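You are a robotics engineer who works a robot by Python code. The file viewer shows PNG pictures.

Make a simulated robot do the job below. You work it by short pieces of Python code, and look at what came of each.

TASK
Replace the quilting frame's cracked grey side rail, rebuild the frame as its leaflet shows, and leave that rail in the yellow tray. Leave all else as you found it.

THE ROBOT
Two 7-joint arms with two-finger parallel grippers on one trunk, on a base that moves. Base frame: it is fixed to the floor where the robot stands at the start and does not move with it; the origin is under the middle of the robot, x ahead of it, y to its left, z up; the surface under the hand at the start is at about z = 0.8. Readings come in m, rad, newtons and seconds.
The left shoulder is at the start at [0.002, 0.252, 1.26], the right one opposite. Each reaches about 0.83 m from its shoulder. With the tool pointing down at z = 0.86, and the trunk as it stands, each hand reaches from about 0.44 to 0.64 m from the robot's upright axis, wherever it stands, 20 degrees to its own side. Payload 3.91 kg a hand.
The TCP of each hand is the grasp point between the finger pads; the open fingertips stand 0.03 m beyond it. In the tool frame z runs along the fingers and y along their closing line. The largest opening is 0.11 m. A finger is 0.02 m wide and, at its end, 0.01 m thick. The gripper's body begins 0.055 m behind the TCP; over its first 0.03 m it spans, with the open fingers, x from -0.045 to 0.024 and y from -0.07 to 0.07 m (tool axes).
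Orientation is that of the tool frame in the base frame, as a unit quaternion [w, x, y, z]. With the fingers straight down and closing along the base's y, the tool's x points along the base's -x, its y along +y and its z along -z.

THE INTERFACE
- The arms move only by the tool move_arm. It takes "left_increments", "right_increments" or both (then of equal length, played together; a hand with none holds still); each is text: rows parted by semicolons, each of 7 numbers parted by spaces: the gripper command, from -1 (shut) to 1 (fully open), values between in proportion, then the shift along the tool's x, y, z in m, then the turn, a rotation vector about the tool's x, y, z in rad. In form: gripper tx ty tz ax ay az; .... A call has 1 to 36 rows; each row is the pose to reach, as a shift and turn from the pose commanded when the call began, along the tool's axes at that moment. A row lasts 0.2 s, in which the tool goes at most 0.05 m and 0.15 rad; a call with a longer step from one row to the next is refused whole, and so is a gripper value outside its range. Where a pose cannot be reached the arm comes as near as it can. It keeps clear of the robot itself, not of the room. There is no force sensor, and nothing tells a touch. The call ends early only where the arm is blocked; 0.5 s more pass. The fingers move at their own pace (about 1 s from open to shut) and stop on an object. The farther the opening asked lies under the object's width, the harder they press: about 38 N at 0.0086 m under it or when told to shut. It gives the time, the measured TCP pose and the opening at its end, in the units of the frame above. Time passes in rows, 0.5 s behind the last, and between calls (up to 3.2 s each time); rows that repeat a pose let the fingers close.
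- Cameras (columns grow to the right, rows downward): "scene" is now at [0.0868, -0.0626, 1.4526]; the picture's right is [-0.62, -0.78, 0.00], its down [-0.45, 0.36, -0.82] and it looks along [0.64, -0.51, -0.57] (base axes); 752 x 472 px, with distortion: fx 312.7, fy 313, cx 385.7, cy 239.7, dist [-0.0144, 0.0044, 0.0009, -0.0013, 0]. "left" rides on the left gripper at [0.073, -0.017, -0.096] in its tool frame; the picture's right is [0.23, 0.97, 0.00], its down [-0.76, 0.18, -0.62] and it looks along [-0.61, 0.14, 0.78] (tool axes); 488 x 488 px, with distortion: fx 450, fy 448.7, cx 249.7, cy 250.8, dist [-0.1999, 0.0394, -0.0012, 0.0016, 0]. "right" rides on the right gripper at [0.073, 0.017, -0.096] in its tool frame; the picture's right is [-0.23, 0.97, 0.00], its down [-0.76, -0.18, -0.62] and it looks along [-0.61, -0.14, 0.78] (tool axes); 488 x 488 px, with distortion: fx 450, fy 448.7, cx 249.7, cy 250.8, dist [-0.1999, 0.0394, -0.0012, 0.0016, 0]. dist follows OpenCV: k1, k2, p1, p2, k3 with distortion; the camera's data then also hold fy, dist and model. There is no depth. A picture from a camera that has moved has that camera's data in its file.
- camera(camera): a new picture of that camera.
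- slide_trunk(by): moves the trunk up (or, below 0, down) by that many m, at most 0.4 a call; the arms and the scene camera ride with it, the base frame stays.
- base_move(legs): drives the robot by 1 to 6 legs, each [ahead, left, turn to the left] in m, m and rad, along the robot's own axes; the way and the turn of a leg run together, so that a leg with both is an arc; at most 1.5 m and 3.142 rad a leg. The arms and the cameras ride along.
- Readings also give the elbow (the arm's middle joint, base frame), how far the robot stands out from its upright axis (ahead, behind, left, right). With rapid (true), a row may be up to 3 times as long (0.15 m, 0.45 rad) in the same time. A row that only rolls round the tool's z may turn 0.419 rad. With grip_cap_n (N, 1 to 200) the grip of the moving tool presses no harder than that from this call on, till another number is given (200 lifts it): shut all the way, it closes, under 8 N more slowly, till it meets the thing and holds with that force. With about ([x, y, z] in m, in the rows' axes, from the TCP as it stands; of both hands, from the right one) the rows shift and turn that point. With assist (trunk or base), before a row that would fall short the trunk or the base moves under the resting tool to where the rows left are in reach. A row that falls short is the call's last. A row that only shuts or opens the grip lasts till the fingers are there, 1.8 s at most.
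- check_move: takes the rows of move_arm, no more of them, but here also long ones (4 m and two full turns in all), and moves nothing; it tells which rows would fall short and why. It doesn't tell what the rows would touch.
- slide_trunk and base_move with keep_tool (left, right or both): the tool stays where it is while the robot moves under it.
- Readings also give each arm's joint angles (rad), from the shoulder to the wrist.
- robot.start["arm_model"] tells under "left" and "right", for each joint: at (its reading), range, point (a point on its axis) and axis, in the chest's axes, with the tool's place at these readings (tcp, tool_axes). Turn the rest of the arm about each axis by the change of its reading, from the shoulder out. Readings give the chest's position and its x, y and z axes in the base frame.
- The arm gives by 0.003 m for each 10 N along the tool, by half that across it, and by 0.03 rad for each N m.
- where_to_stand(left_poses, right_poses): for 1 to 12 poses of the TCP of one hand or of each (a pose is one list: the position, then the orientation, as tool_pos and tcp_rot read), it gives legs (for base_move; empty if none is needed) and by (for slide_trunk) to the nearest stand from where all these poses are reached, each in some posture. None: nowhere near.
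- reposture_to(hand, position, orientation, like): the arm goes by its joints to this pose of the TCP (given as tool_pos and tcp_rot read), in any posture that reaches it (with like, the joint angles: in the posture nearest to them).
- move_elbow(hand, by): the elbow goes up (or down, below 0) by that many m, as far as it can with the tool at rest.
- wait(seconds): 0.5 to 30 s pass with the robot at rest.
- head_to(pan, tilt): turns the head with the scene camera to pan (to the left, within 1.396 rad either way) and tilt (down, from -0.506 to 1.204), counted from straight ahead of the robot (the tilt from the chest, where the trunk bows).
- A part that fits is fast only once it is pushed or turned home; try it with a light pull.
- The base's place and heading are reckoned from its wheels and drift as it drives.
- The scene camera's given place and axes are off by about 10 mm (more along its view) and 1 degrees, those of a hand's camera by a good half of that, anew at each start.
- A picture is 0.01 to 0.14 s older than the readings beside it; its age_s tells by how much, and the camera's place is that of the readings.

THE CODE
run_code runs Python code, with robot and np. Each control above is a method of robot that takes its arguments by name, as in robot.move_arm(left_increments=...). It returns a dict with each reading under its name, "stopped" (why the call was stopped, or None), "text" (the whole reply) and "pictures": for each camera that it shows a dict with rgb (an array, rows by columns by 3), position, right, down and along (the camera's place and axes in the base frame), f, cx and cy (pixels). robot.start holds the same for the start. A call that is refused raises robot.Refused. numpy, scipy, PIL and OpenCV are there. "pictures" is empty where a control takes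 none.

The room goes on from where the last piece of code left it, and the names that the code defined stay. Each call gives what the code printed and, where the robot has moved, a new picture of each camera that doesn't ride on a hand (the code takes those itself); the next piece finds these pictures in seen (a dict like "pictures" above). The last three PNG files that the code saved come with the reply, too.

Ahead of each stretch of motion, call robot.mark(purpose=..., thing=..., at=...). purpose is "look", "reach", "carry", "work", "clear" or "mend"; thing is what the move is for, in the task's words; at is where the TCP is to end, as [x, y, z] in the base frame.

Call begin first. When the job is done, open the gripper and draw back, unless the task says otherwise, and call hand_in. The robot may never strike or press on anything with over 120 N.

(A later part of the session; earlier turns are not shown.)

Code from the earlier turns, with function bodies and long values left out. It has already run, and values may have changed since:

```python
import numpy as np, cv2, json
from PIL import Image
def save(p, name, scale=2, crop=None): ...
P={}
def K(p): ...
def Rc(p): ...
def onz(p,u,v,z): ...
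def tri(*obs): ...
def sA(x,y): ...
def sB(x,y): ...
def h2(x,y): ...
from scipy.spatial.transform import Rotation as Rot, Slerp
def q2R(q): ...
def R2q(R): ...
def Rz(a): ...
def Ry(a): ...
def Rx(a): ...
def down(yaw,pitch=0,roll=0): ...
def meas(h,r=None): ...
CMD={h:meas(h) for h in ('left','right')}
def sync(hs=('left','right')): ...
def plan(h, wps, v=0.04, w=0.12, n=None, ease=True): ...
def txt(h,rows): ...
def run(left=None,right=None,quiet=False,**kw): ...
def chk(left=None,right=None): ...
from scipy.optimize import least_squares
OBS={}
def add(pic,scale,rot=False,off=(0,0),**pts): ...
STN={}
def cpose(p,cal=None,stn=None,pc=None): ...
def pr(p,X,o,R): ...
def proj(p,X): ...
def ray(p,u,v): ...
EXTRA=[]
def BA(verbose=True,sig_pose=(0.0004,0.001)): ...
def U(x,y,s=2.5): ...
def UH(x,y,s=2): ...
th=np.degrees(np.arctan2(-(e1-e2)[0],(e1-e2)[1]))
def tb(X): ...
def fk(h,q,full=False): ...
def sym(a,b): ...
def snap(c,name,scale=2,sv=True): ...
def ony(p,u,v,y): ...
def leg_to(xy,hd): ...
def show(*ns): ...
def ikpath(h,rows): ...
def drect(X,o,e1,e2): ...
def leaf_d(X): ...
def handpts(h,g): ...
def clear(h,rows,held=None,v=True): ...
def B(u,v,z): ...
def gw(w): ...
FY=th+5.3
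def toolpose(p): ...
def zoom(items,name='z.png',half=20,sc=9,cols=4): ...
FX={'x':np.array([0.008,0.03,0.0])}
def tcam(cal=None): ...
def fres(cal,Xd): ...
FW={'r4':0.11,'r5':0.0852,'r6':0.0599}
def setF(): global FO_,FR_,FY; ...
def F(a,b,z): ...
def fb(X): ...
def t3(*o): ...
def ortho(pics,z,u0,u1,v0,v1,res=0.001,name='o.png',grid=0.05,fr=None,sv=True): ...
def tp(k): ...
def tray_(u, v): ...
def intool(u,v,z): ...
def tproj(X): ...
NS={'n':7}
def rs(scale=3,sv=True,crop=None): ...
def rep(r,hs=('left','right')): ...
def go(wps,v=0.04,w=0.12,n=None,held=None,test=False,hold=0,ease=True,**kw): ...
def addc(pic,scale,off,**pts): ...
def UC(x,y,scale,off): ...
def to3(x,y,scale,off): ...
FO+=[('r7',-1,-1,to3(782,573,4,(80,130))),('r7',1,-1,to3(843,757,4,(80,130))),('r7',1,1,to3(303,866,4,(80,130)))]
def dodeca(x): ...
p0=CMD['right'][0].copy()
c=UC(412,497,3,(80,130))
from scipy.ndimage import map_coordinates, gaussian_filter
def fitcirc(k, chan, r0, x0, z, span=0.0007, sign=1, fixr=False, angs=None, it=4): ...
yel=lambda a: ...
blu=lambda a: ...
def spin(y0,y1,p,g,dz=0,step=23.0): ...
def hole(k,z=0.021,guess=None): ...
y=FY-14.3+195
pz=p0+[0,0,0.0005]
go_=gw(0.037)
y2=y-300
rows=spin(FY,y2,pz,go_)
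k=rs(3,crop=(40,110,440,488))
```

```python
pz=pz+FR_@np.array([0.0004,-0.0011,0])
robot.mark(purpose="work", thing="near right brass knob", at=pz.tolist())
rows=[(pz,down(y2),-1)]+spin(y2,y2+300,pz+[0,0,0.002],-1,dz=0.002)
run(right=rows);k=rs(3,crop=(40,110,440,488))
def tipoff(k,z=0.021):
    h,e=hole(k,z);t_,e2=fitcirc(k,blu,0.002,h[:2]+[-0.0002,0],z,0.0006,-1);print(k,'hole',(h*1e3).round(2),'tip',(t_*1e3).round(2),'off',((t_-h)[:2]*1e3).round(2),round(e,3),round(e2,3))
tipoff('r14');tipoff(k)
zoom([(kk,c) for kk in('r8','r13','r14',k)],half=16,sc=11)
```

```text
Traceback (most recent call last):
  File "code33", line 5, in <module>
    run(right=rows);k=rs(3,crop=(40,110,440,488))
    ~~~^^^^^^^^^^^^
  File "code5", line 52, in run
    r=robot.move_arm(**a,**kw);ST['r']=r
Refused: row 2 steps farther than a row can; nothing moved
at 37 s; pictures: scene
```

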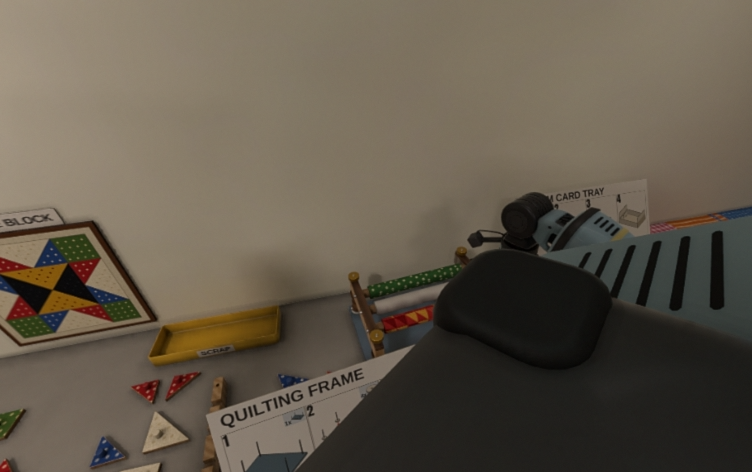

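```python
rows=[(pz,down(y2),go_),(pz,down(y2),-1),(pz+[0,0,0.002],down(y2+4),-1)]+spin(y2+4,y2+300,pz+[0,0,0.002],-1,dz=0.002)
run(right=rows);k=rs(3,crop=(40,110,440,488))
def tipoff(k,z=0.021):
    h,e=hole(k,z);t_,e2=fitcirc(k,blu,0.002,h[:2]+[-0.0002,0],z,0.0006,-1);print(k,'hole',(h*1e3).round(2),'tip',(t_*1e3).round(2),'off',((t_-h)[:2]*1e3).round(2),round(e,3),round(e2,3))
zoom([(kk,c) for kk in('r8','r13','r14',k)],half=16,sc=11)
tipoff('r14');tipoff(k)
```

```text
t 41.4 None right F [0.0023 0.0004 0.9606] dpF [ 1.9  1.5 -2.9] drF [-2.6  5.8  0.8] w 0.0265 q [-0.83  1.1   0.91  1.87  1.29 -1.55 -2.72] elb [ 0.499 -0.454  1.169] chz 1.2601
r17 cam-tool F [ 0.0013 -0.      0.9604] dpF [ 0.9  1.1 -3.1] drF [-1.2  3.8  1.3]
r14 hole [1.35 1.51 3.38] tip [0.92 1.46 2.03] off [-0.43 -0.05] 0.036 0.037
r17 hole [1.13 0.26 3.33] tip [1.25 0.23 2.01] off [ 0.13 -0.03] 0.046 0.028
at 41 s; pictures: scene, r17.png, z.png
```

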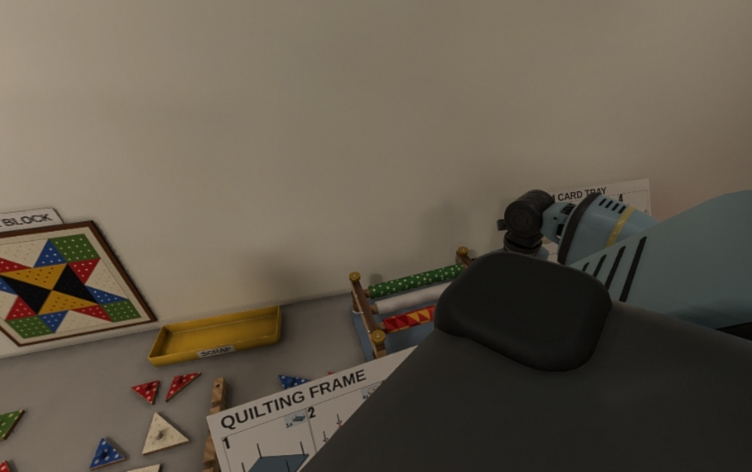

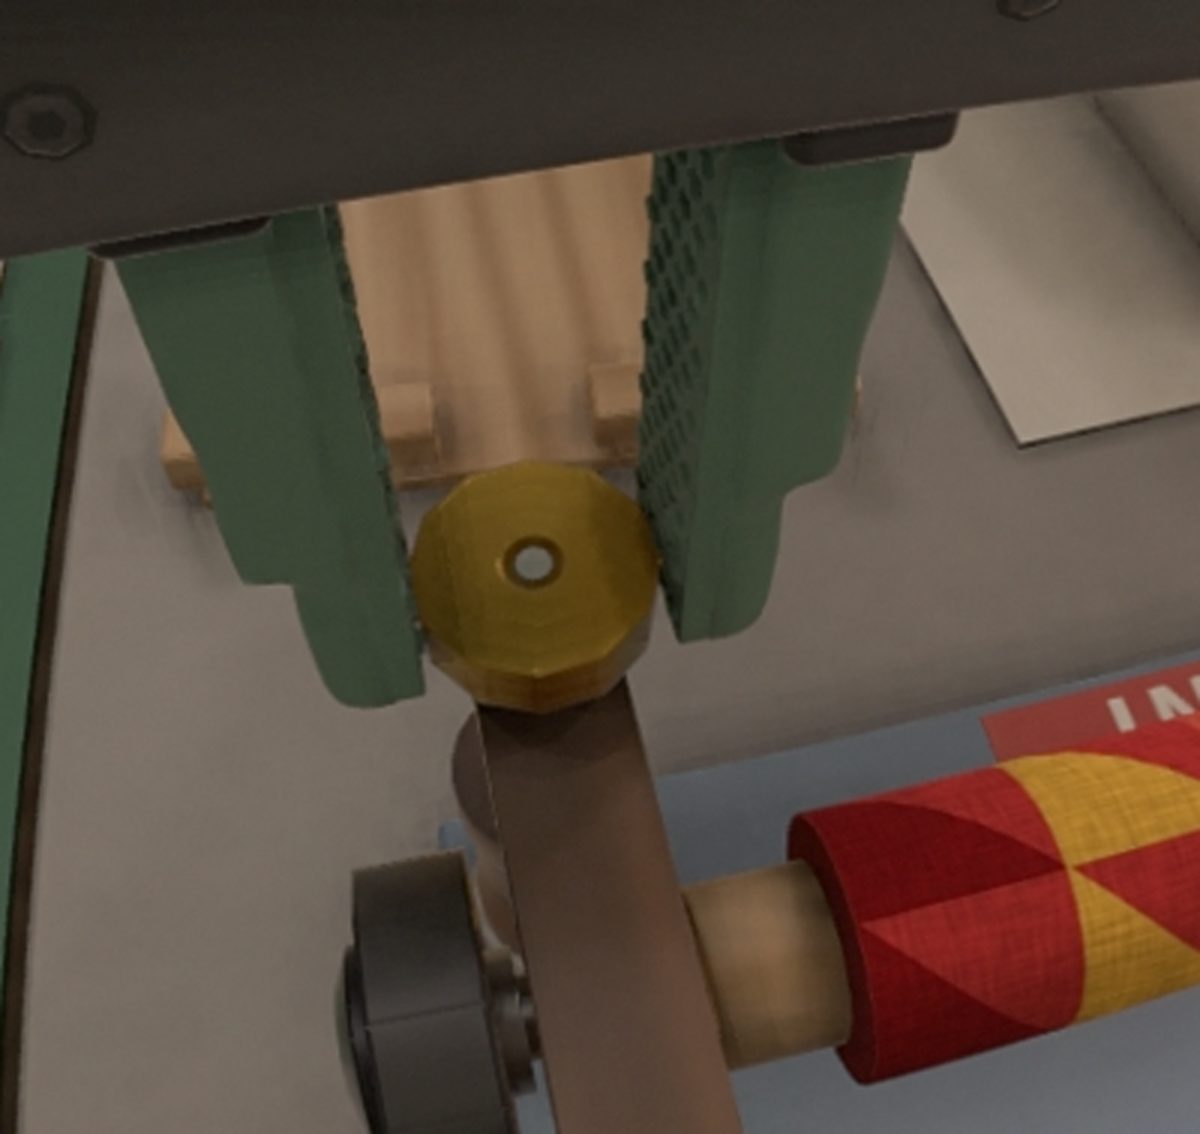

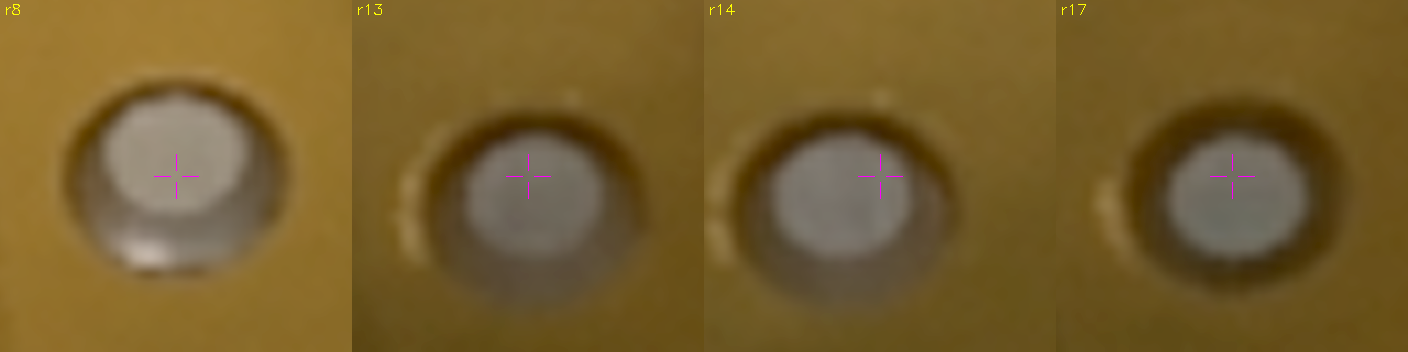

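```python
def curyaw():
    R=CMD['right'][1];return np.degrees(np.arctan2(-R[1,0],-R[0,0]))
def stroke(S,ccw=True,pull=0.003,ang=330,show=False):
    # S: dict p (TCP at no load), y (present yaw, unwrapped), y0 (start yaw of strokes)
    p=S['p'];y=S['y'];ya=S['ya'];sg=1 if ccw else -1;g=gw(0.036)
    rows=[(p,down(y),-1),(p,down(y),g)]+spin(y,ya,p,g,step=23.5)+[(p,down(ya),-1)]
    dz=sg*ang/360*0.001
    rows+=[(p+[0,0,pull/2],down(ya+sg*6),-1)]+spin(ya+sg*6,ya+sg*ang,p+[0,0,pull/2],-1,dz=dz+pull/2,step=23.5)
    r=run(right=rows,quiet=True);S['p']=p+[0,0,dz];S['y']=ya+sg*ang;S['turn']+=sg*ang
    k='r%d'%NS['n'];NS['n']+=1;snap('right',k,sv=False);t,R=tp(k);pm,Rm=meas('right')
    d=FR_.T@((t+pm)/2-S['p'])*1e3;dr=(Rot.from_matrix(R@CMD['right'][1].T).as_rotvec()[2]+Rot.from_matrix(Rm@CMD['right'][1].T).as_rotvec()[2])/2
    print(k,'t',r['t'],'turns %.2f'%(S['turn']/360),'off from no-load',d.round(1),'dyaw %.1f'%(dr*1e3),'w',r['right_width'],'j7',r['right_joint angles'][6],'elb',tb(r['right_elbow']).round(3),r['stopped'])
    return k,d,dr,r
S=dict(p=pz+[0,0,0.0009],y=y2+300,ya=y2-26,turn=495)
k,d,dr,r=stroke(S);tipoff(k)
save(np.rot90(P[k]['rgb'],2)[110:488,40:440],'a.png',3)
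```

```text
r18 t 49.4 turns 2.29 off from no-load [ 0.8  1.5 -1. ] dyaw -1.0 w 0.0249 j7 -2.779 elb [ 0.499 -0.457  1.173] None
r18 hole [1.03 0.2  3.35] tip [1.73 0.28 1.99] off [0.7  0.08] 0.037 0.025
at 49 s; pictures: scene, a.png
```

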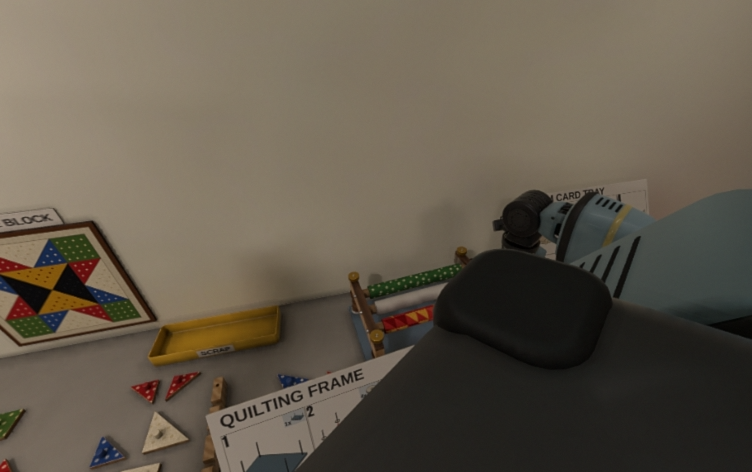

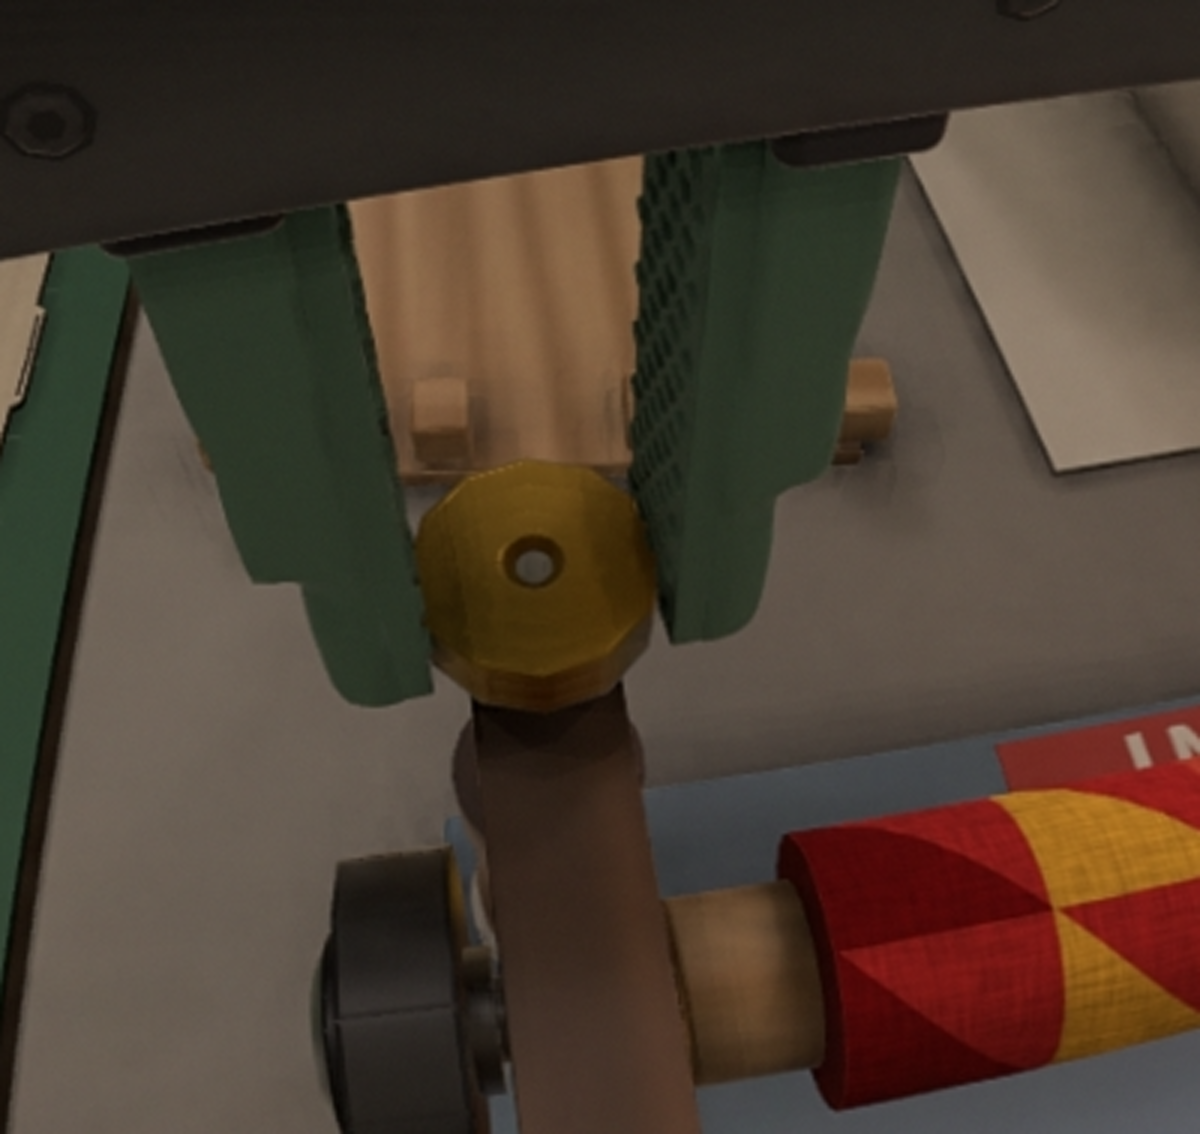

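```python
for i in range(3):
    k,d,dr,r=stroke(S)
    if d[2]>1.0 or r['stopped']: break
save(np.rot90(P[k]['rgb'],2)[110:488,40:440],'a.png',3)
```

```text
r19 t 57.5 turns 3.21 off from no-load [-0.  -0.2 -0.2] dyaw -2.0 w 0.0264 j7 -2.779 elb [ 0.499 -0.459  1.174] None
r20 t 65.7 turns 4.12 off from no-load [0.3 1.3 2.7] dyaw -4.6 w 0.0264 j7 -2.777 elb [ 0.499 -0.456  1.171] None
at 66 s; pictures: scene, a.png
```

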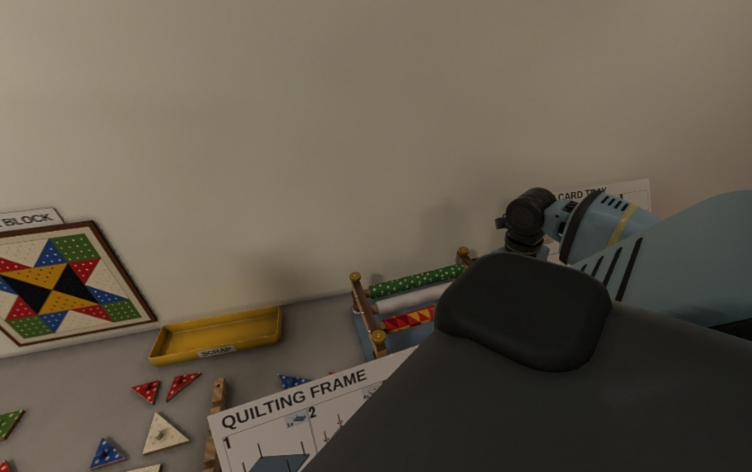

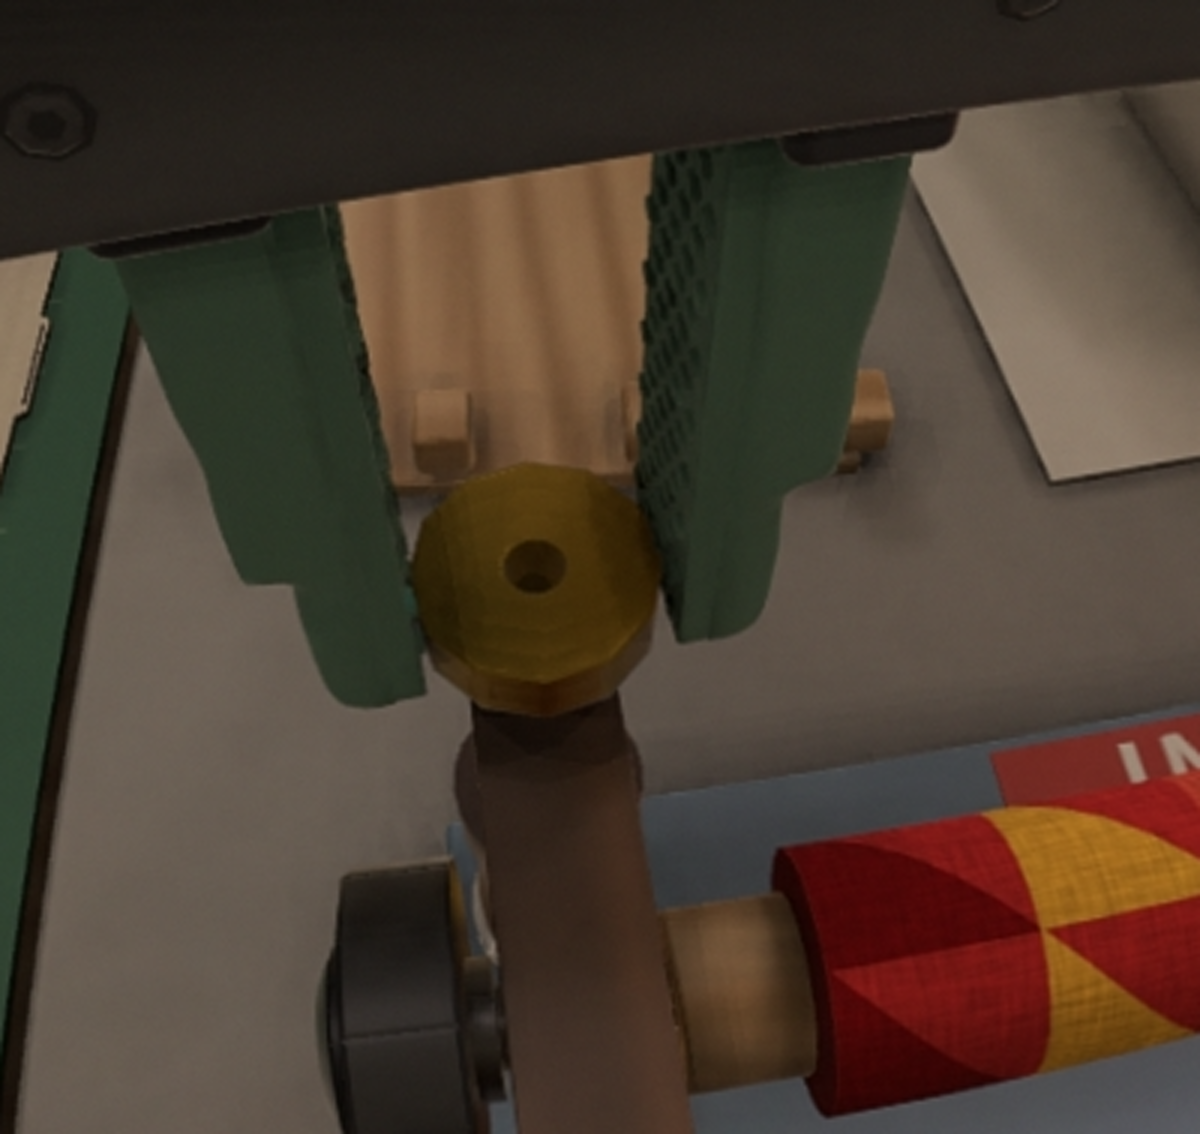

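```python
def box(x0,x1,y0,y1,z0,z1):
    c=np.array([[x,y,z] for x in(x0,x1) for y in(y0,y1) for z in(z0,z1)])
    return [(c[i],c[j]) for i in range(8) for j in range(i) if (c[i]!=c[j]).sum()==1]
def circ(r,z,n=24):
    a=np.linspace(0,2*np.pi,n+1);c=np.stack([r*np.cos(a),r*np.sin(a),z+0*a],1);return list(zip(c[:-1],c[1:]))
def overlay(k,segs,crop,sc,name=None,cols=None,gam=0.6):
    p=P[k];x0,y0,x1,y1=crop;rot=p['cam']!='scene';im=np.rot90(p['rgb'],2) if rot else p['rgb']
    im=cv2.resize(np.ascontiguousarray(im[y0:y1,x0:x1]),None,fx=sc,fy=sc,interpolation=cv2.INTER_CUBIC);im=np.clip((im/255.)**gam*255,0,255).astype(np.uint8)
    o,R=cpose(p)
    for i,sg in enumerate(segs):
        col=[(255,0,0),(0,255,0),(0,255,255),(255,255,0),(255,0,255)][i%5]
        for a,b in sg:
            X=np.linspace(a,b,9);cc=(X-o)@R;ok=(cc[:,2]>0.01)&(np.hypot(cc[:,0],cc[:,1])<cc[:,2]*(1.6 if not rot else 1.0))
            if ok.sum()<2: continue
            uv=pr(p,X[ok],o,R)
            if rot: uv=487-uv
            uv=(uv-[x0,y0]+.5)*sc-.5;cv2.polylines(im,[np.round(uv*16).astype(np.int32)],False,col,1,cv2.LINE_AA,4)
    if name: Image.fromarray(im).save(name)
    return im
def xf(segs,t,R): return [(t+R@a,t+R@b) for a,b in segs]
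def hm(k,h):
    t,R=meas(h,P[k]['rd']);s=STN.get(P[k]['stance'])
    if s is not None: Q=Rot.from_rotvec([0,0,s[2]]).as_matrix();t=Q@t+[s[0],s[1],0];R=Q@R
    sg=1 if h=='right' else -1
    return [xf(box(-0.045,0.024,-0.055,0.055,-0.055,-0.085),t,R),xf(circ(0.11,-0.11),t,R),xf(circ(0.06,-0.19),t,R),xf(box(0.07,0.076,sg*0.014,sg*0.02,-0.093,-0.099),t,R)]
overlay('s4',hm('s4','right'),(380,60,580,300),5,'a.png');overlay('s2',hm('s2','right'),(540,140,752,360),5,'b.png');overlay('s1',hm('s1','left'),(430,110,630,350),5,'c.png');
```

```text
at 66 s; pictures: a.png, b.png, c.png
```

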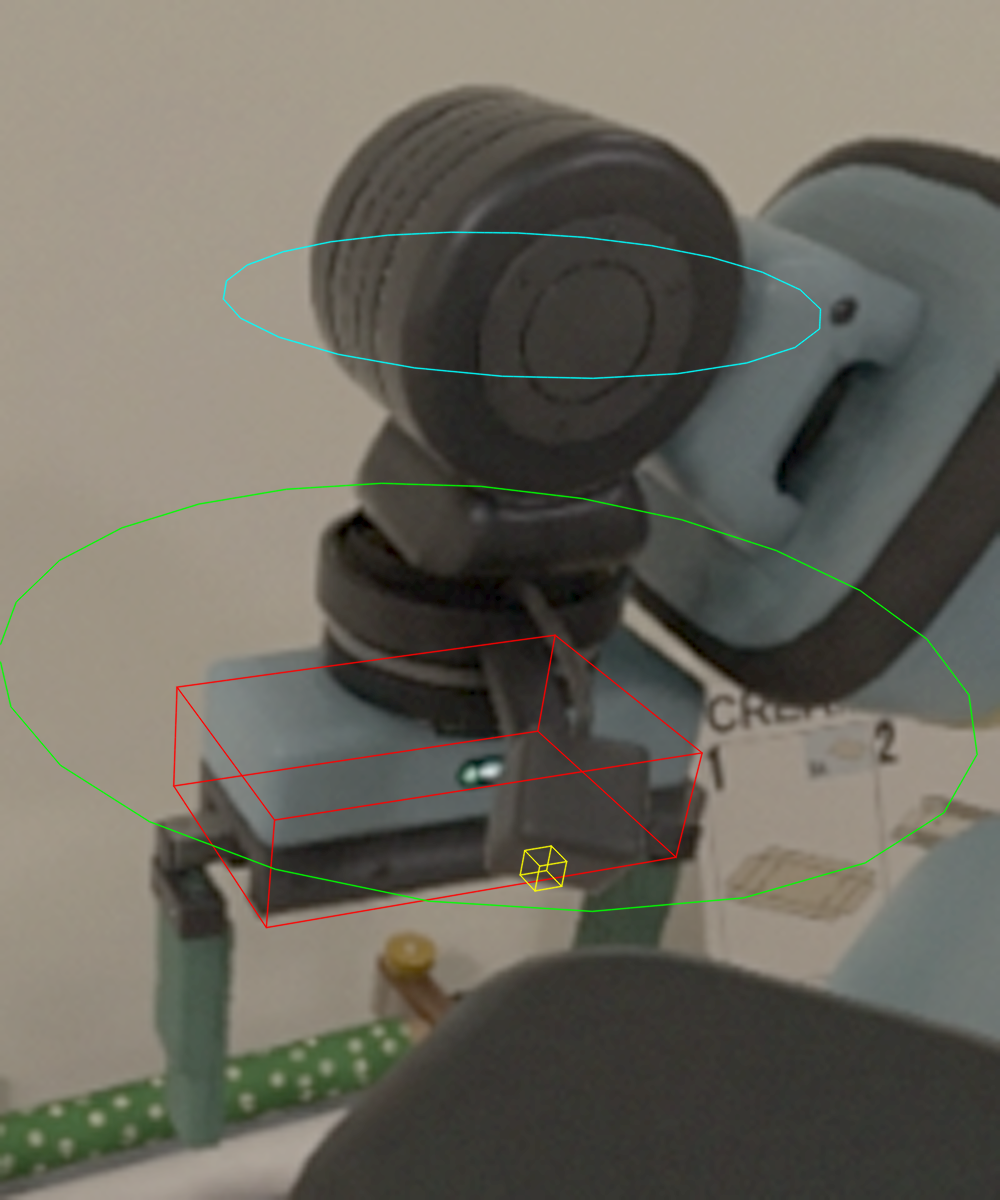

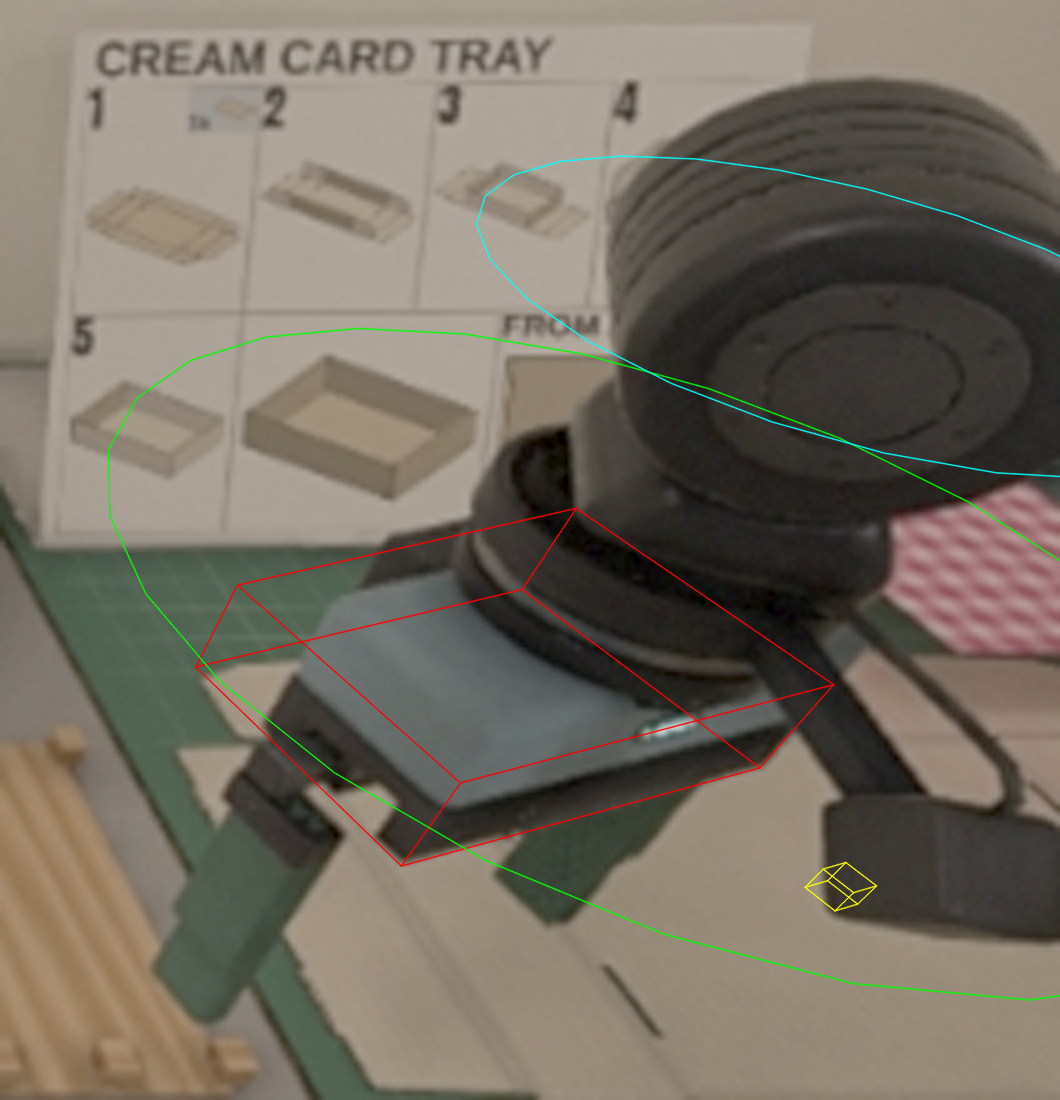

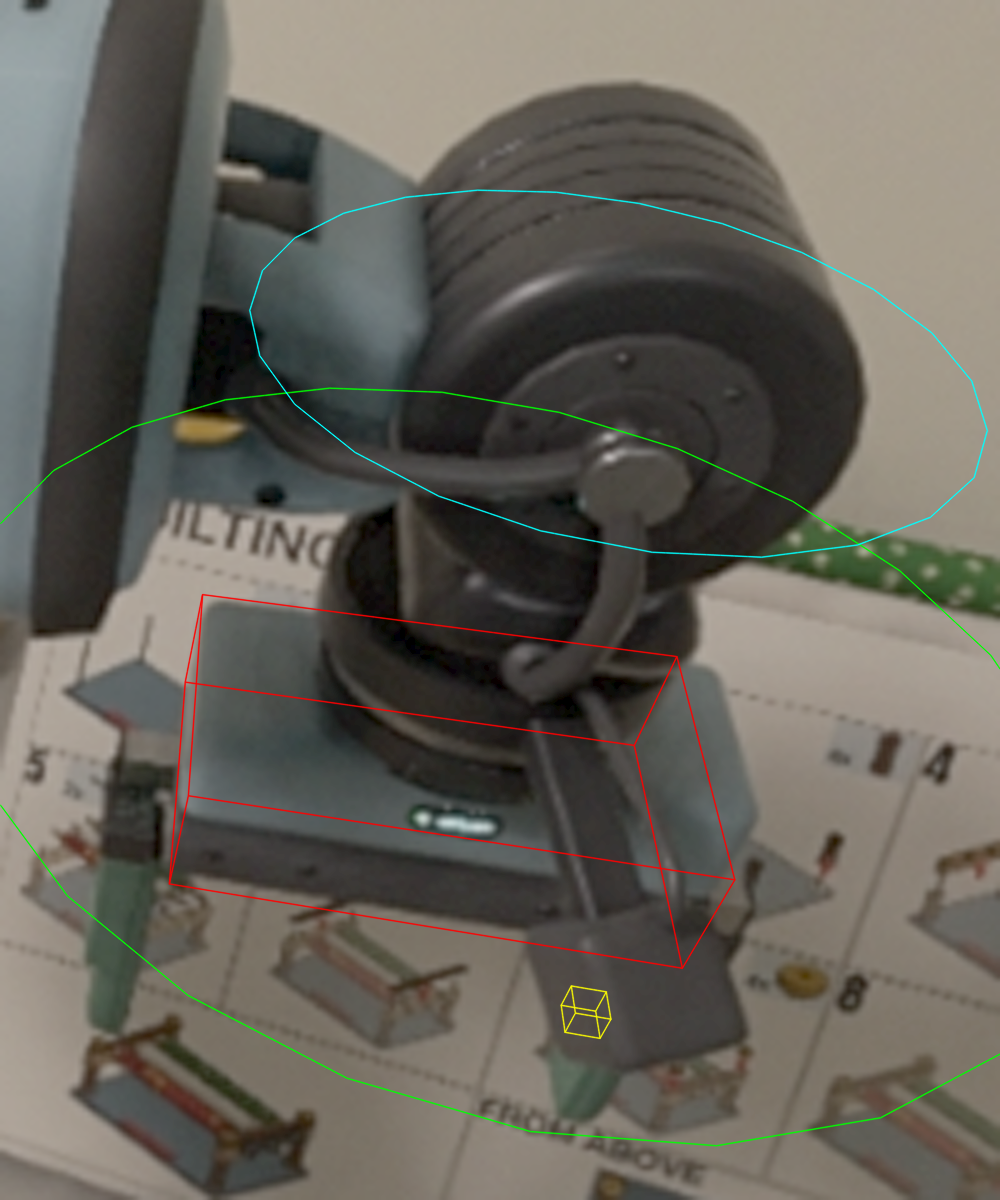

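```python
def handpts(h,g):
    w=(g+1)/2*0.11;s=1 if h=='right' else -1;S=[]
    for y in(-1,1):
        for z in(0.022,0,-0.025,-0.045): S.append([0,y*(w/2+0.008),z,0.012])
    for x in(-0.013,0.013):
        for y in np.linspace(-0.047,0.047,5):
            for z in(-0.066,-0.085): S.append([x,y,z,0.013])
    S+=[[-0.03,0.015,-0.072,0.016],[-0.03,-0.015,-0.072,0.016],[0.079,s*0.018,-0.105,0.023],[0.055,s*0.012,-0.125,0.016],[0,0,-0.125,0.04],[0,0,-0.19,0.052]]
    return np.array(S)
pd=S['p']+[0,0,0.001];pe=pd+FR_@np.array([-0.031,0.0015,0])
robot.mark(purpose="work", thing="quilting frame, drawn from the wall to reach the far nuts", at=pe.tolist())
go([(pd,None,None),(pe,None,None)],v=0.005)
k=rs(3,crop=(40,110,440,488))
```

```text
clear hand 0.106@7 arm 0.111@7 held 9.000@0 wall 0.135 ikerr 0.0001 n=8 q [-0.89  1.    0.98  1.98  1.26 -1.57 -2.78] elb [ 0.467 -0.462  1.162]
t 67.7 None right F [-0.0277  0.0016  0.9656] dpF [2.9 1.2 1.5] drF [ -0.2 -14.1  -2.9] w 0.0249 q [-0.88  1.01  0.98  1.98  1.26 -1.57 -2.77] elb [ 0.467 -0.463  1.16 ] chz 1.2603
r21 cam-tool F [-0.0272  0.0022  0.9642] dpF [3.4 1.8 0. ] drF [ -1.5 -14.   -1.5]
at 68 s; pictures: scene, r21.png
```

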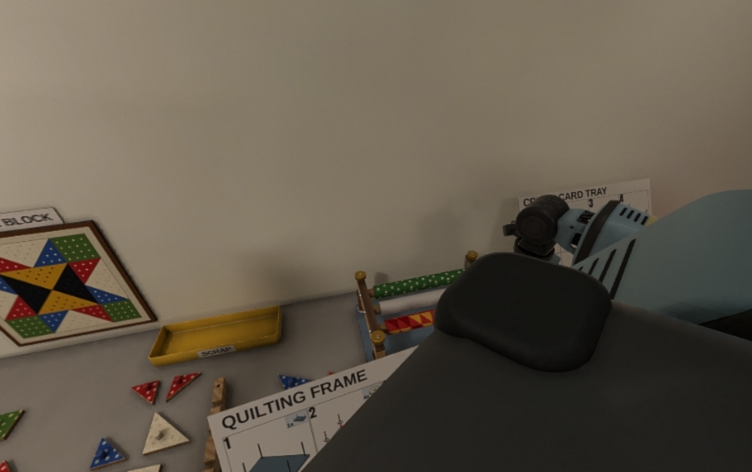

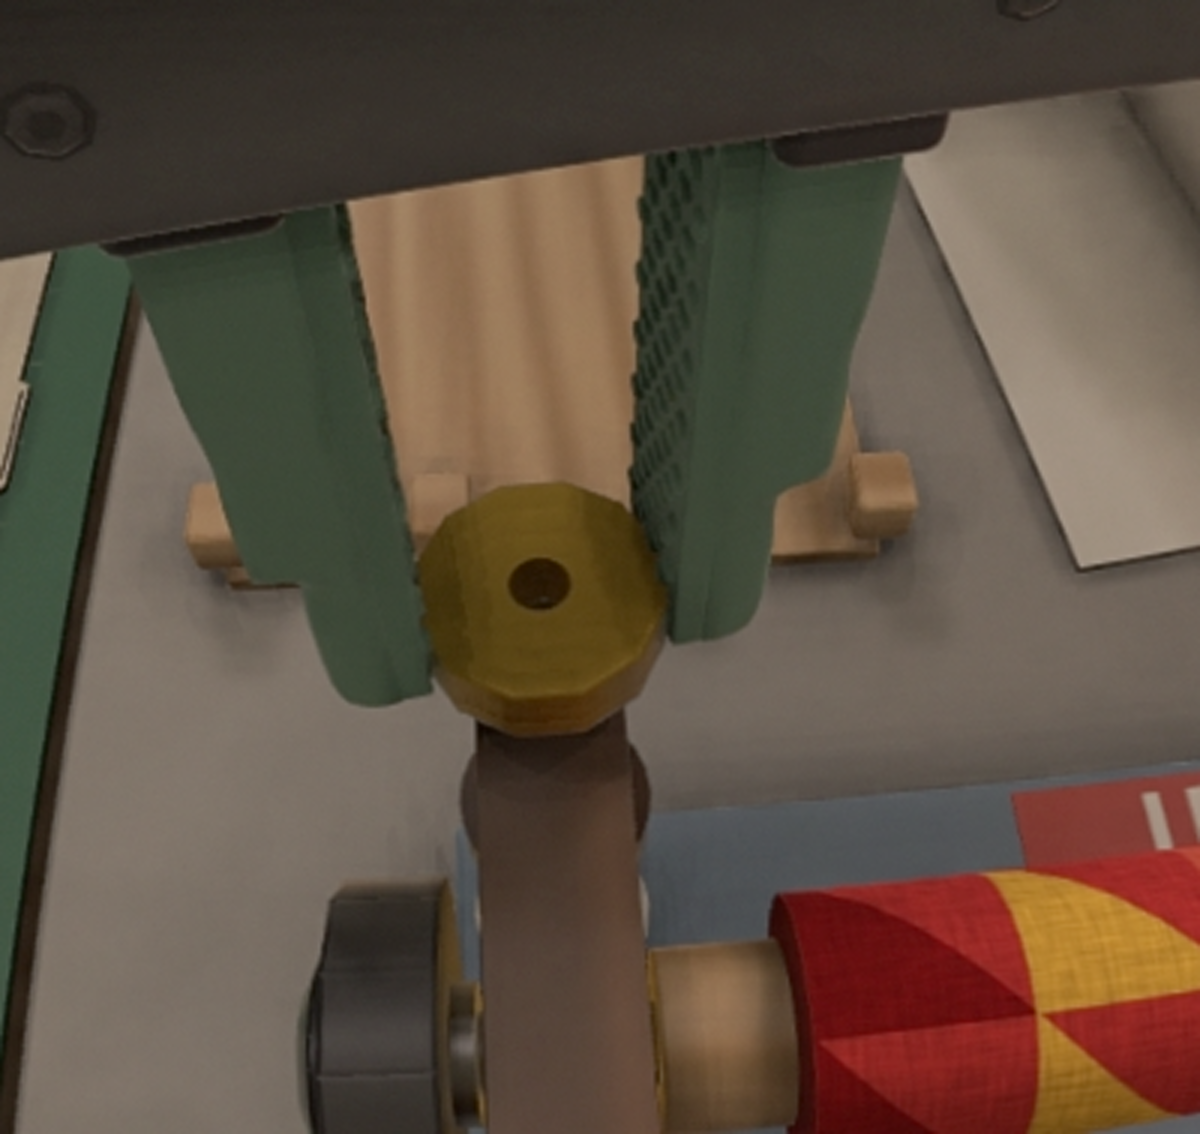

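```python
def yawwps(p_list,y0,y1,g=None):
    # waypoints along a polyline with the yaw spread evenly over its length
    pts=[CMD['right'][0]]+[np.array(p) for p in p_list];L=np.r_[0,np.cumsum([np.linalg.norm(b-a) for a,b in zip(pts,pts[1:])])];out=[]
    for s in sorted(set(list(L[1:])+list(np.linspace(0,L[-1],9)[1:-1]))):
        out.append((np.array([np.interp(s,L,[p[i] for p in pts]) for i in range(3)]),down(y0+(y1-y0)*s/L[-1]),g))
    return out
pl=pe+FR_@np.array([0.003,0.0005,0])
robot.mark(purpose="carry", thing="near right brass knob", at=B(0.69,-0.462,0.846).tolist())
go([(pl,None,None),(pl+[0,0,0.022],None,None)],v=0.006)
k=rs(2,crop=(40,110,440,488))
```

```text
clear hand 0.106@4 arm 0.112@0 held 9.000@0 wall 0.162 ikerr 0.0000 n=6 q [-0.89  1.01  1.04  2.    1.29 -1.64 -2.77] elb [ 0.471 -0.464  1.164]
t 69.2 None right F [-0.0276  0.0021  0.9875] dpF [0.  1.2 1.4] drF [-2.  -0.3 -2.9] w 0.0249 q [-0.88  1.02  1.04  1.99  1.29 -1.64 -2.76] elb [ 0.469 -0.461  1.165] chz 1.2599
r22 cam-tool F [-0.0288  0.0014  0.9872] dpF [-1.2  0.5  1. ] drF [-2.9 -1.4 -3.3]
at 69 s; pictures: scene, r22.png
```

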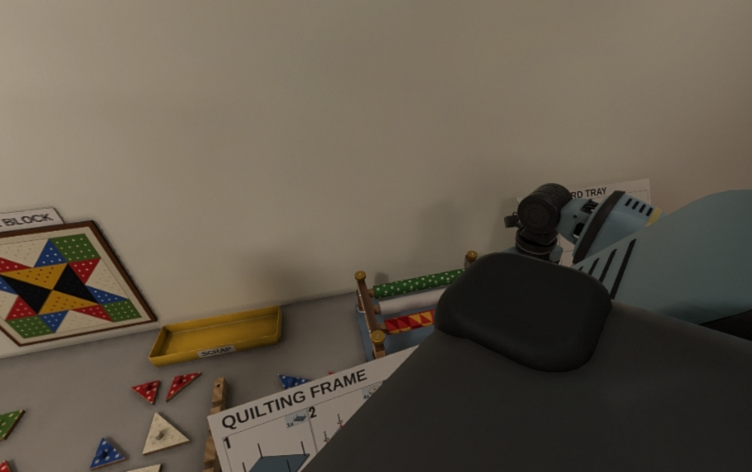

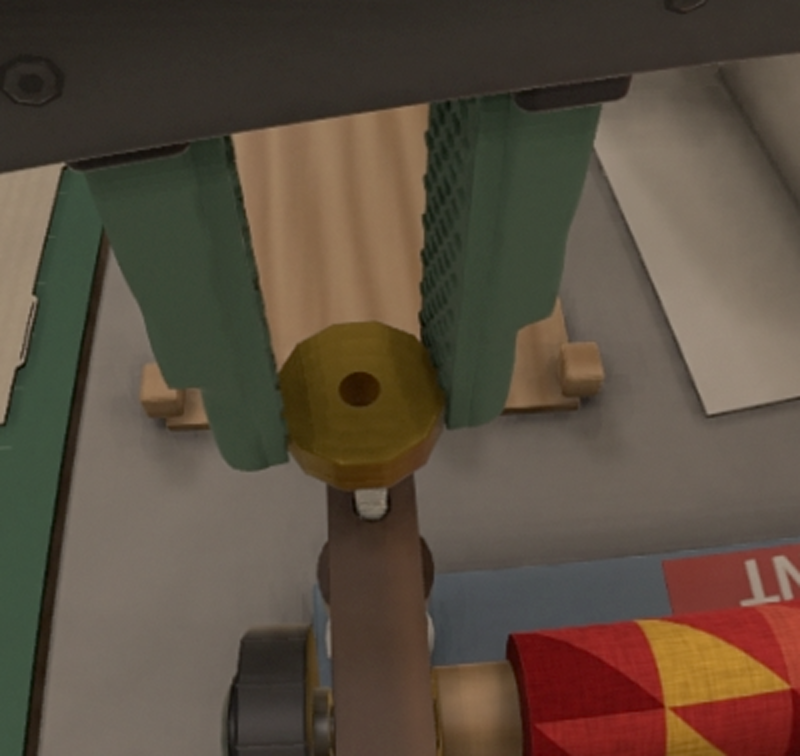

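```python
PK={'NR':(0.690,-0.462),'FR':(0.726,-0.462),'NL':(0.762,-0.462),'FL':(0.798,-0.462)}
u,v=PK['NR']
wps=yawwps([B(0.715,-0.41,0.985),B(u,v,0.93),B(u,v,0.872)],S['y'],th)
go(wps,w=0.14)
k=rs(3)
```

```text
clear hand 0.109@0 arm 0.124@0 held 9.000@0 wall 0.165 ikerr 0.0001 n=25 q [-0.45  0.52  1.1   1.69  0.77 -1.77 -0.18] elb [ 0.394 -0.386  1.021]
t 74.7 None right F [-0.0977 -0.1289  0.8733] dpF [0.2 0.  1.3] drF [-2.1  1.9 -3. ] w 0.0249 q [-0.52  0.55  1.06  1.69  0.82 -1.73 -0.13] elb [ 0.39  -0.397  1.035] chz 1.2633
r23 cam-tool F [-0.0979 -0.1275  0.8732] dpF [-0.   1.4  1.2] drF [-1.2  3.1 -4.2]
at 75 s; pictures: scene, r23.png
```

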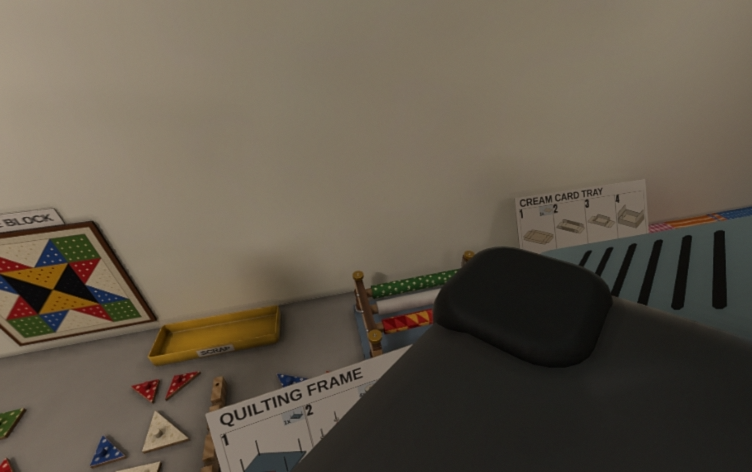

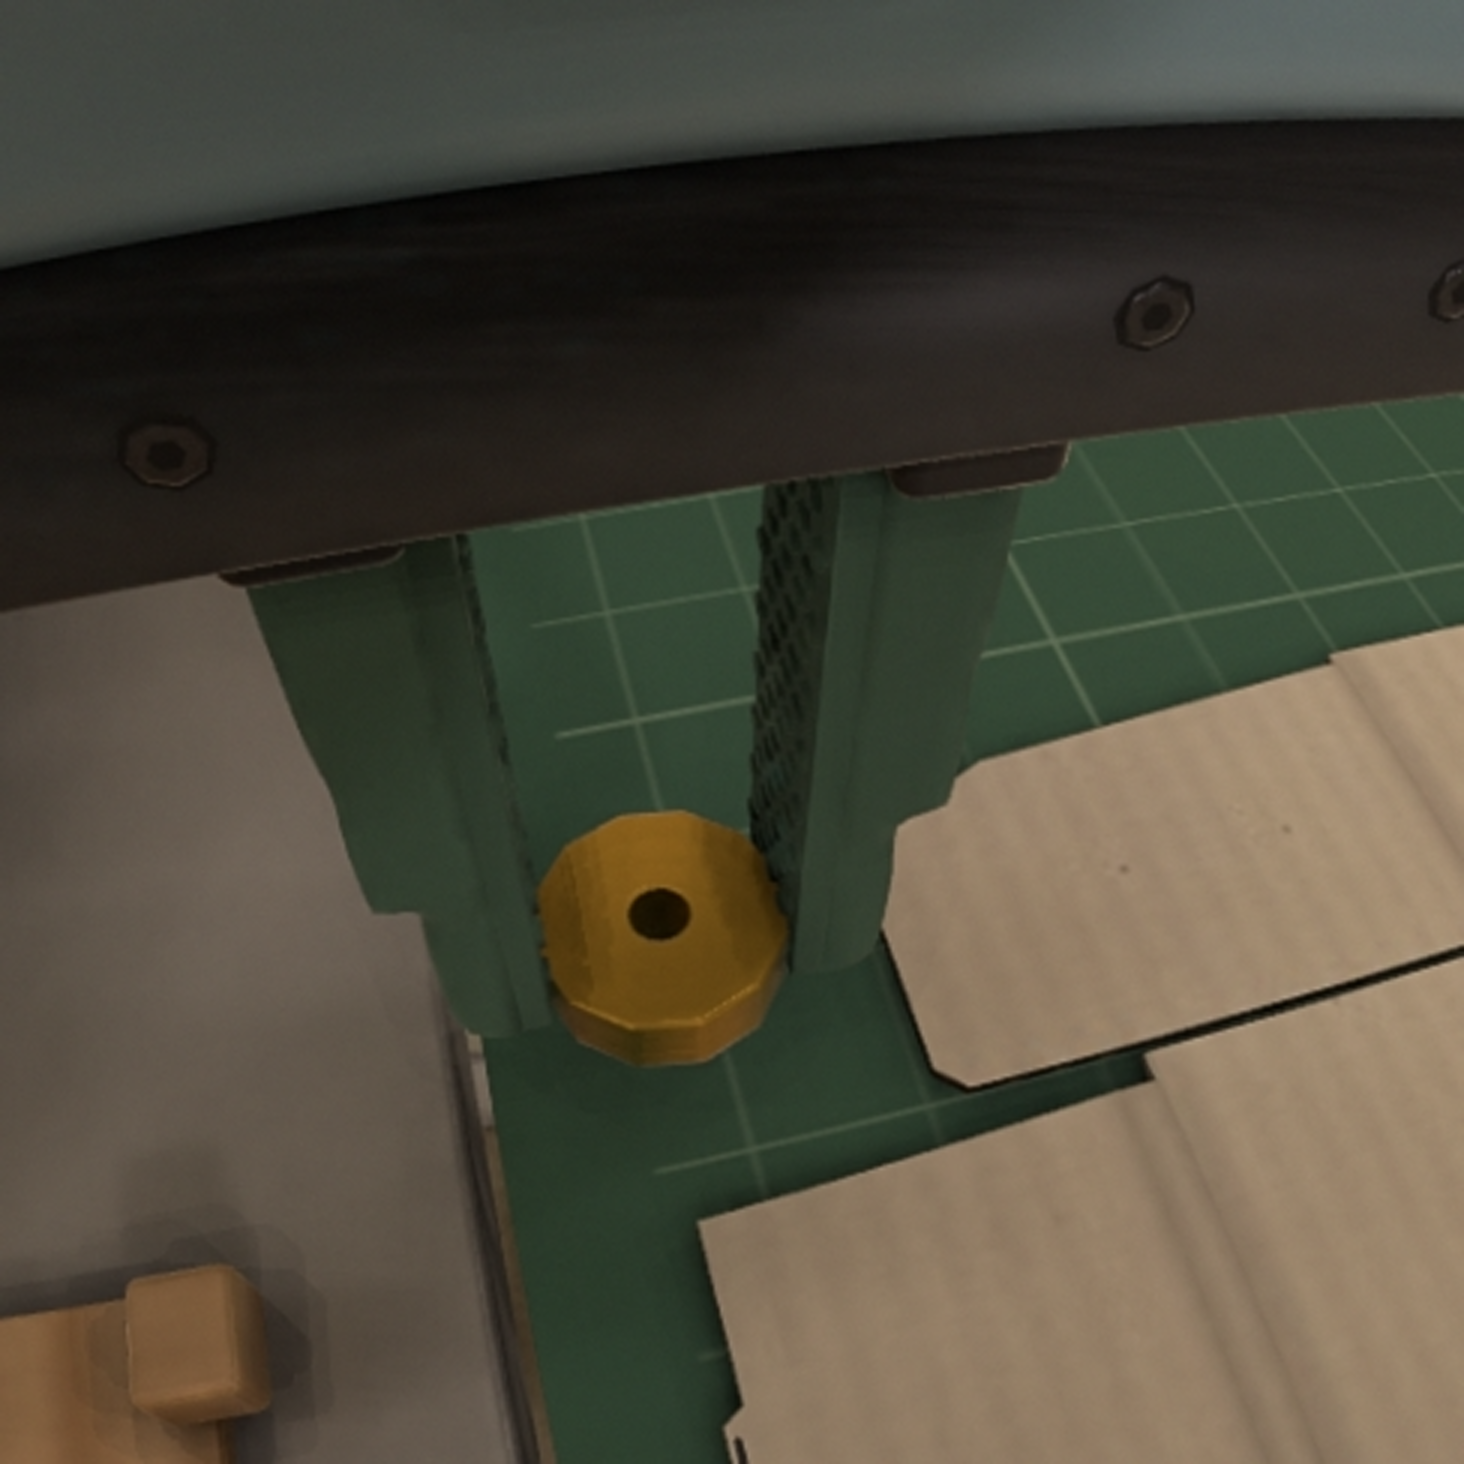

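```python
CO=(40,110)
add('r23',3,True,mA=(610,612),mB=(637,721),cb1=(699,1222),pF4=(183,1331))
add('r6',3,True,mA=(1254,1213),mB=(1291,1308));add('r5',3,True,mB=(1282,1316));add('r3',2,True,cb1=(397,403));add('r2',3,True,lst=(1047,935))
addc('r16',3,CO,cb1=(585,261),pF4=(910,489),pF3=(1074,649))
addc('r12',3,CO,lst=(875,362),pF4=(61,520),pF3=(484,390));addc('r13',3,CO,lst=(1017,440));addc('r17',3,CO,lst=(1022,446));addc('r18',3,CO,lst=(1057,471),pF3=(440,403));addc('r20',3,CO,lst=(1051,481),pF3=(442,414));addc('r21',3,CO,lst=(1080,568),pF1=(884,481))
del OBS['pN2']['right']
zoom([(k,uv) for n in('mA','mB','cb1','pF4','pF3') for k,uv in OBS[n].items() if P[k]['cam']=='right'],half=14,sc=8,cols=7)
def fres(cal,Xd):
    o,R=tcam(cal);uv=np.array([UH(*f[3],3) for f in FO]);sx=np.array([f[1] for f in FO]);sy=np.array([f[2] for f in FO])
    ks=sorted(FW);ii=np.array([ks.index(f[0]) for f in FO]);w=np.array([FW[k] for k in ks])
    def g(x):
        X=np.stack([sx*x[0],sy*((w+x[3:])[ii]/2+x[2]),x[1]+0*sx],1)
        return np.r_[((pr(P['r4'],X,o,R)-uv)/0.8).ravel(),(x[1]-0.03)/0.0007,x[2]/0.002,x[3:]/0.001]
    x=np.r_[0.01,0.03,0.001,np.zeros(len(ks))]
    for it in range(2):
        e=g(x);J=np.stack([(g(x+1e-6*d)-e)/1e-6 for d in np.eye(len(x))],1);x=x-np.linalg.lstsq(J,e,rcond=None)[0]
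    FX['last']=x;return g(x)
EXTRA[:]=[fres]
BA(sig_pose=(0.0007,0.0012));print(FX['last'])
show('mA','mB','cb1','lst','pF4','bNR','kNR','cRt','tbk')
```

```text
scene [ -0.7   7.8   3.   12.4 -12.2  25.7] +- [1.4 2.  1.6 2.2 1.9 1.8]
left [-3.3  0.6  2.2 -1.2 14.6 -5.9] +- [1.6 1.8 2.3 2.7 2.5 2.2]
right [-6.4  3.8 -6.6 -3.9  1.6 -4.6] +- [0.3 0.5 1.2 2.1 1.5 1.3]
{0: array([ 0.0015, -0.0022,  0.0088])}
l1 rms 0.31 [ 0.1  0.   0.   0.  -0.2  0.2] []
l2 rms 0.26 [-0.4 -0.   0.3 -0.   0.3  0. ] []
l4 rms 0.21 [ 0.3 -0.1 -0.4  0.1  0.1  0. ] []
left rms 0.35 [ 0.1  0.1  0.1  0.1 -0.2  0.2] []
r12 rms 29.17 [-0.3 -0.7 -0.1 -0.4  0.1  0.7] [('pF3', [68.5, -20.3])]
r13 rms 0.60 [ 1.1  0.5 -0.2  0.3 -0.9 -0.7] []
r16 rms 37.51 [-0.7 -1.6  0.6 -1.2  0.8  0.5] [('pF3', [49.4, 47.5]), ('pF4', [45.7, 40.6]), ('cb1', [-3.4, -1.1])]
r17 rms 0.01 [-0. -0.  0. -0.  0.  0.] []
r18 rms 0.23 [ 0.1  0.3 -0.3  0.1 -0.2 -0.3] []
r2 rms 0.47 [-1.   0.2 -0.5  0.2  1.3  0.2] []
r20 rms 0.25 [-0.1  0.4 -0.1  0.4  0.  -0. ] []
r21 rms 0.08 [ 0.1  0.2  0.1  0.2 -0.1 -0.1] []
r23 rms 0.33 [-0.7  0.8 -0.9  0.6  0.8  0.7] []
r3 rms 0.40 [ 0.3 -0.1 -0.3 -0.2  0.  -0.4] []
r4 rms 0.30 [ 0.4  0.5 -0.1  0.6  0.  -0.1] []
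r5 rms 0.38 [-0.1  0.8  0.5  0.3 -0.3  0.1] []
r6 rms 0.32 [-0.  -0.6 -0.2 -0.  -0.1  0.6] [('mA', [-1.2, 1.1])]
r7 rms 0.26 [ 0.1 -0.5  1.  -0.9  0.2 -0.3] []
right rms 0.37 [ 0.8 -0.3  0.6 -0.4 -1.4 -0.1] []
s1 rms 0.28 [-0.1 -0.2  0.2  0.1 -0.3 -0.5] []
s2 rms 0.45 [ 0.3  0.2 -0.2 -0.1 -0.1  0.6] [('b3', [-1.9, -0.4])]
s4 rms 0.39 [-0.1 -0.1 -0.1 -0.2  0.2  0.5] []
scene rms 0.40 [-0.1  0.1  0.   0.6 -0.2 -0.6] []
[ 0.0097  0.0299  0.0011 -0.0004 -0.0004  0.0018 -0.0008]
mA base [ 0.6222 -0.6629  0.796 ] tb [ 0.7793 -0.4683  0.796 ] [0.9 0.7 1.7]
mB base [ 0.597  -0.6558  0.7967] tb [ 0.7531 -0.4684  0.7967] [0.7 0.6 1.6]
cb1 base [ 0.5155 -0.6237  0.8034] tb [ 0.6659 -0.4597  0.8034] [0.6 0.5 1.6]
lst base [ 0.5946 -0.3769  0.8025] tb [ 0.6748 -0.2006  0.8025] [0.5 0.7 1.4]
pF4 base [ 0.5271 -0.5618  0.8176] tb [ 0.6602 -0.3969  0.8176] [0.5 0.4 1.2]
bNR base [ 0.6361 -0.5387  0.804 ] tb [ 0.7588 -0.345   0.804 ] [0.6 0.5 1.7]
kNR base [ 0.6593 -0.5233  0.9344] tb [ 0.7769 -0.3239  0.9344] [0.7 0.5 1.6]
cRt base [ 0.6404 -0.5289  0.9179] tb [ 0.7603 -0.3344  0.9179] [1.  0.8 2.9]
tbk base [ 0.8713 -0.6905  0.802 ] tb [ 1.0265 -0.427   0.802 ] [3.  2.6 4.2]
at 75 s; pictures: z.png
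```

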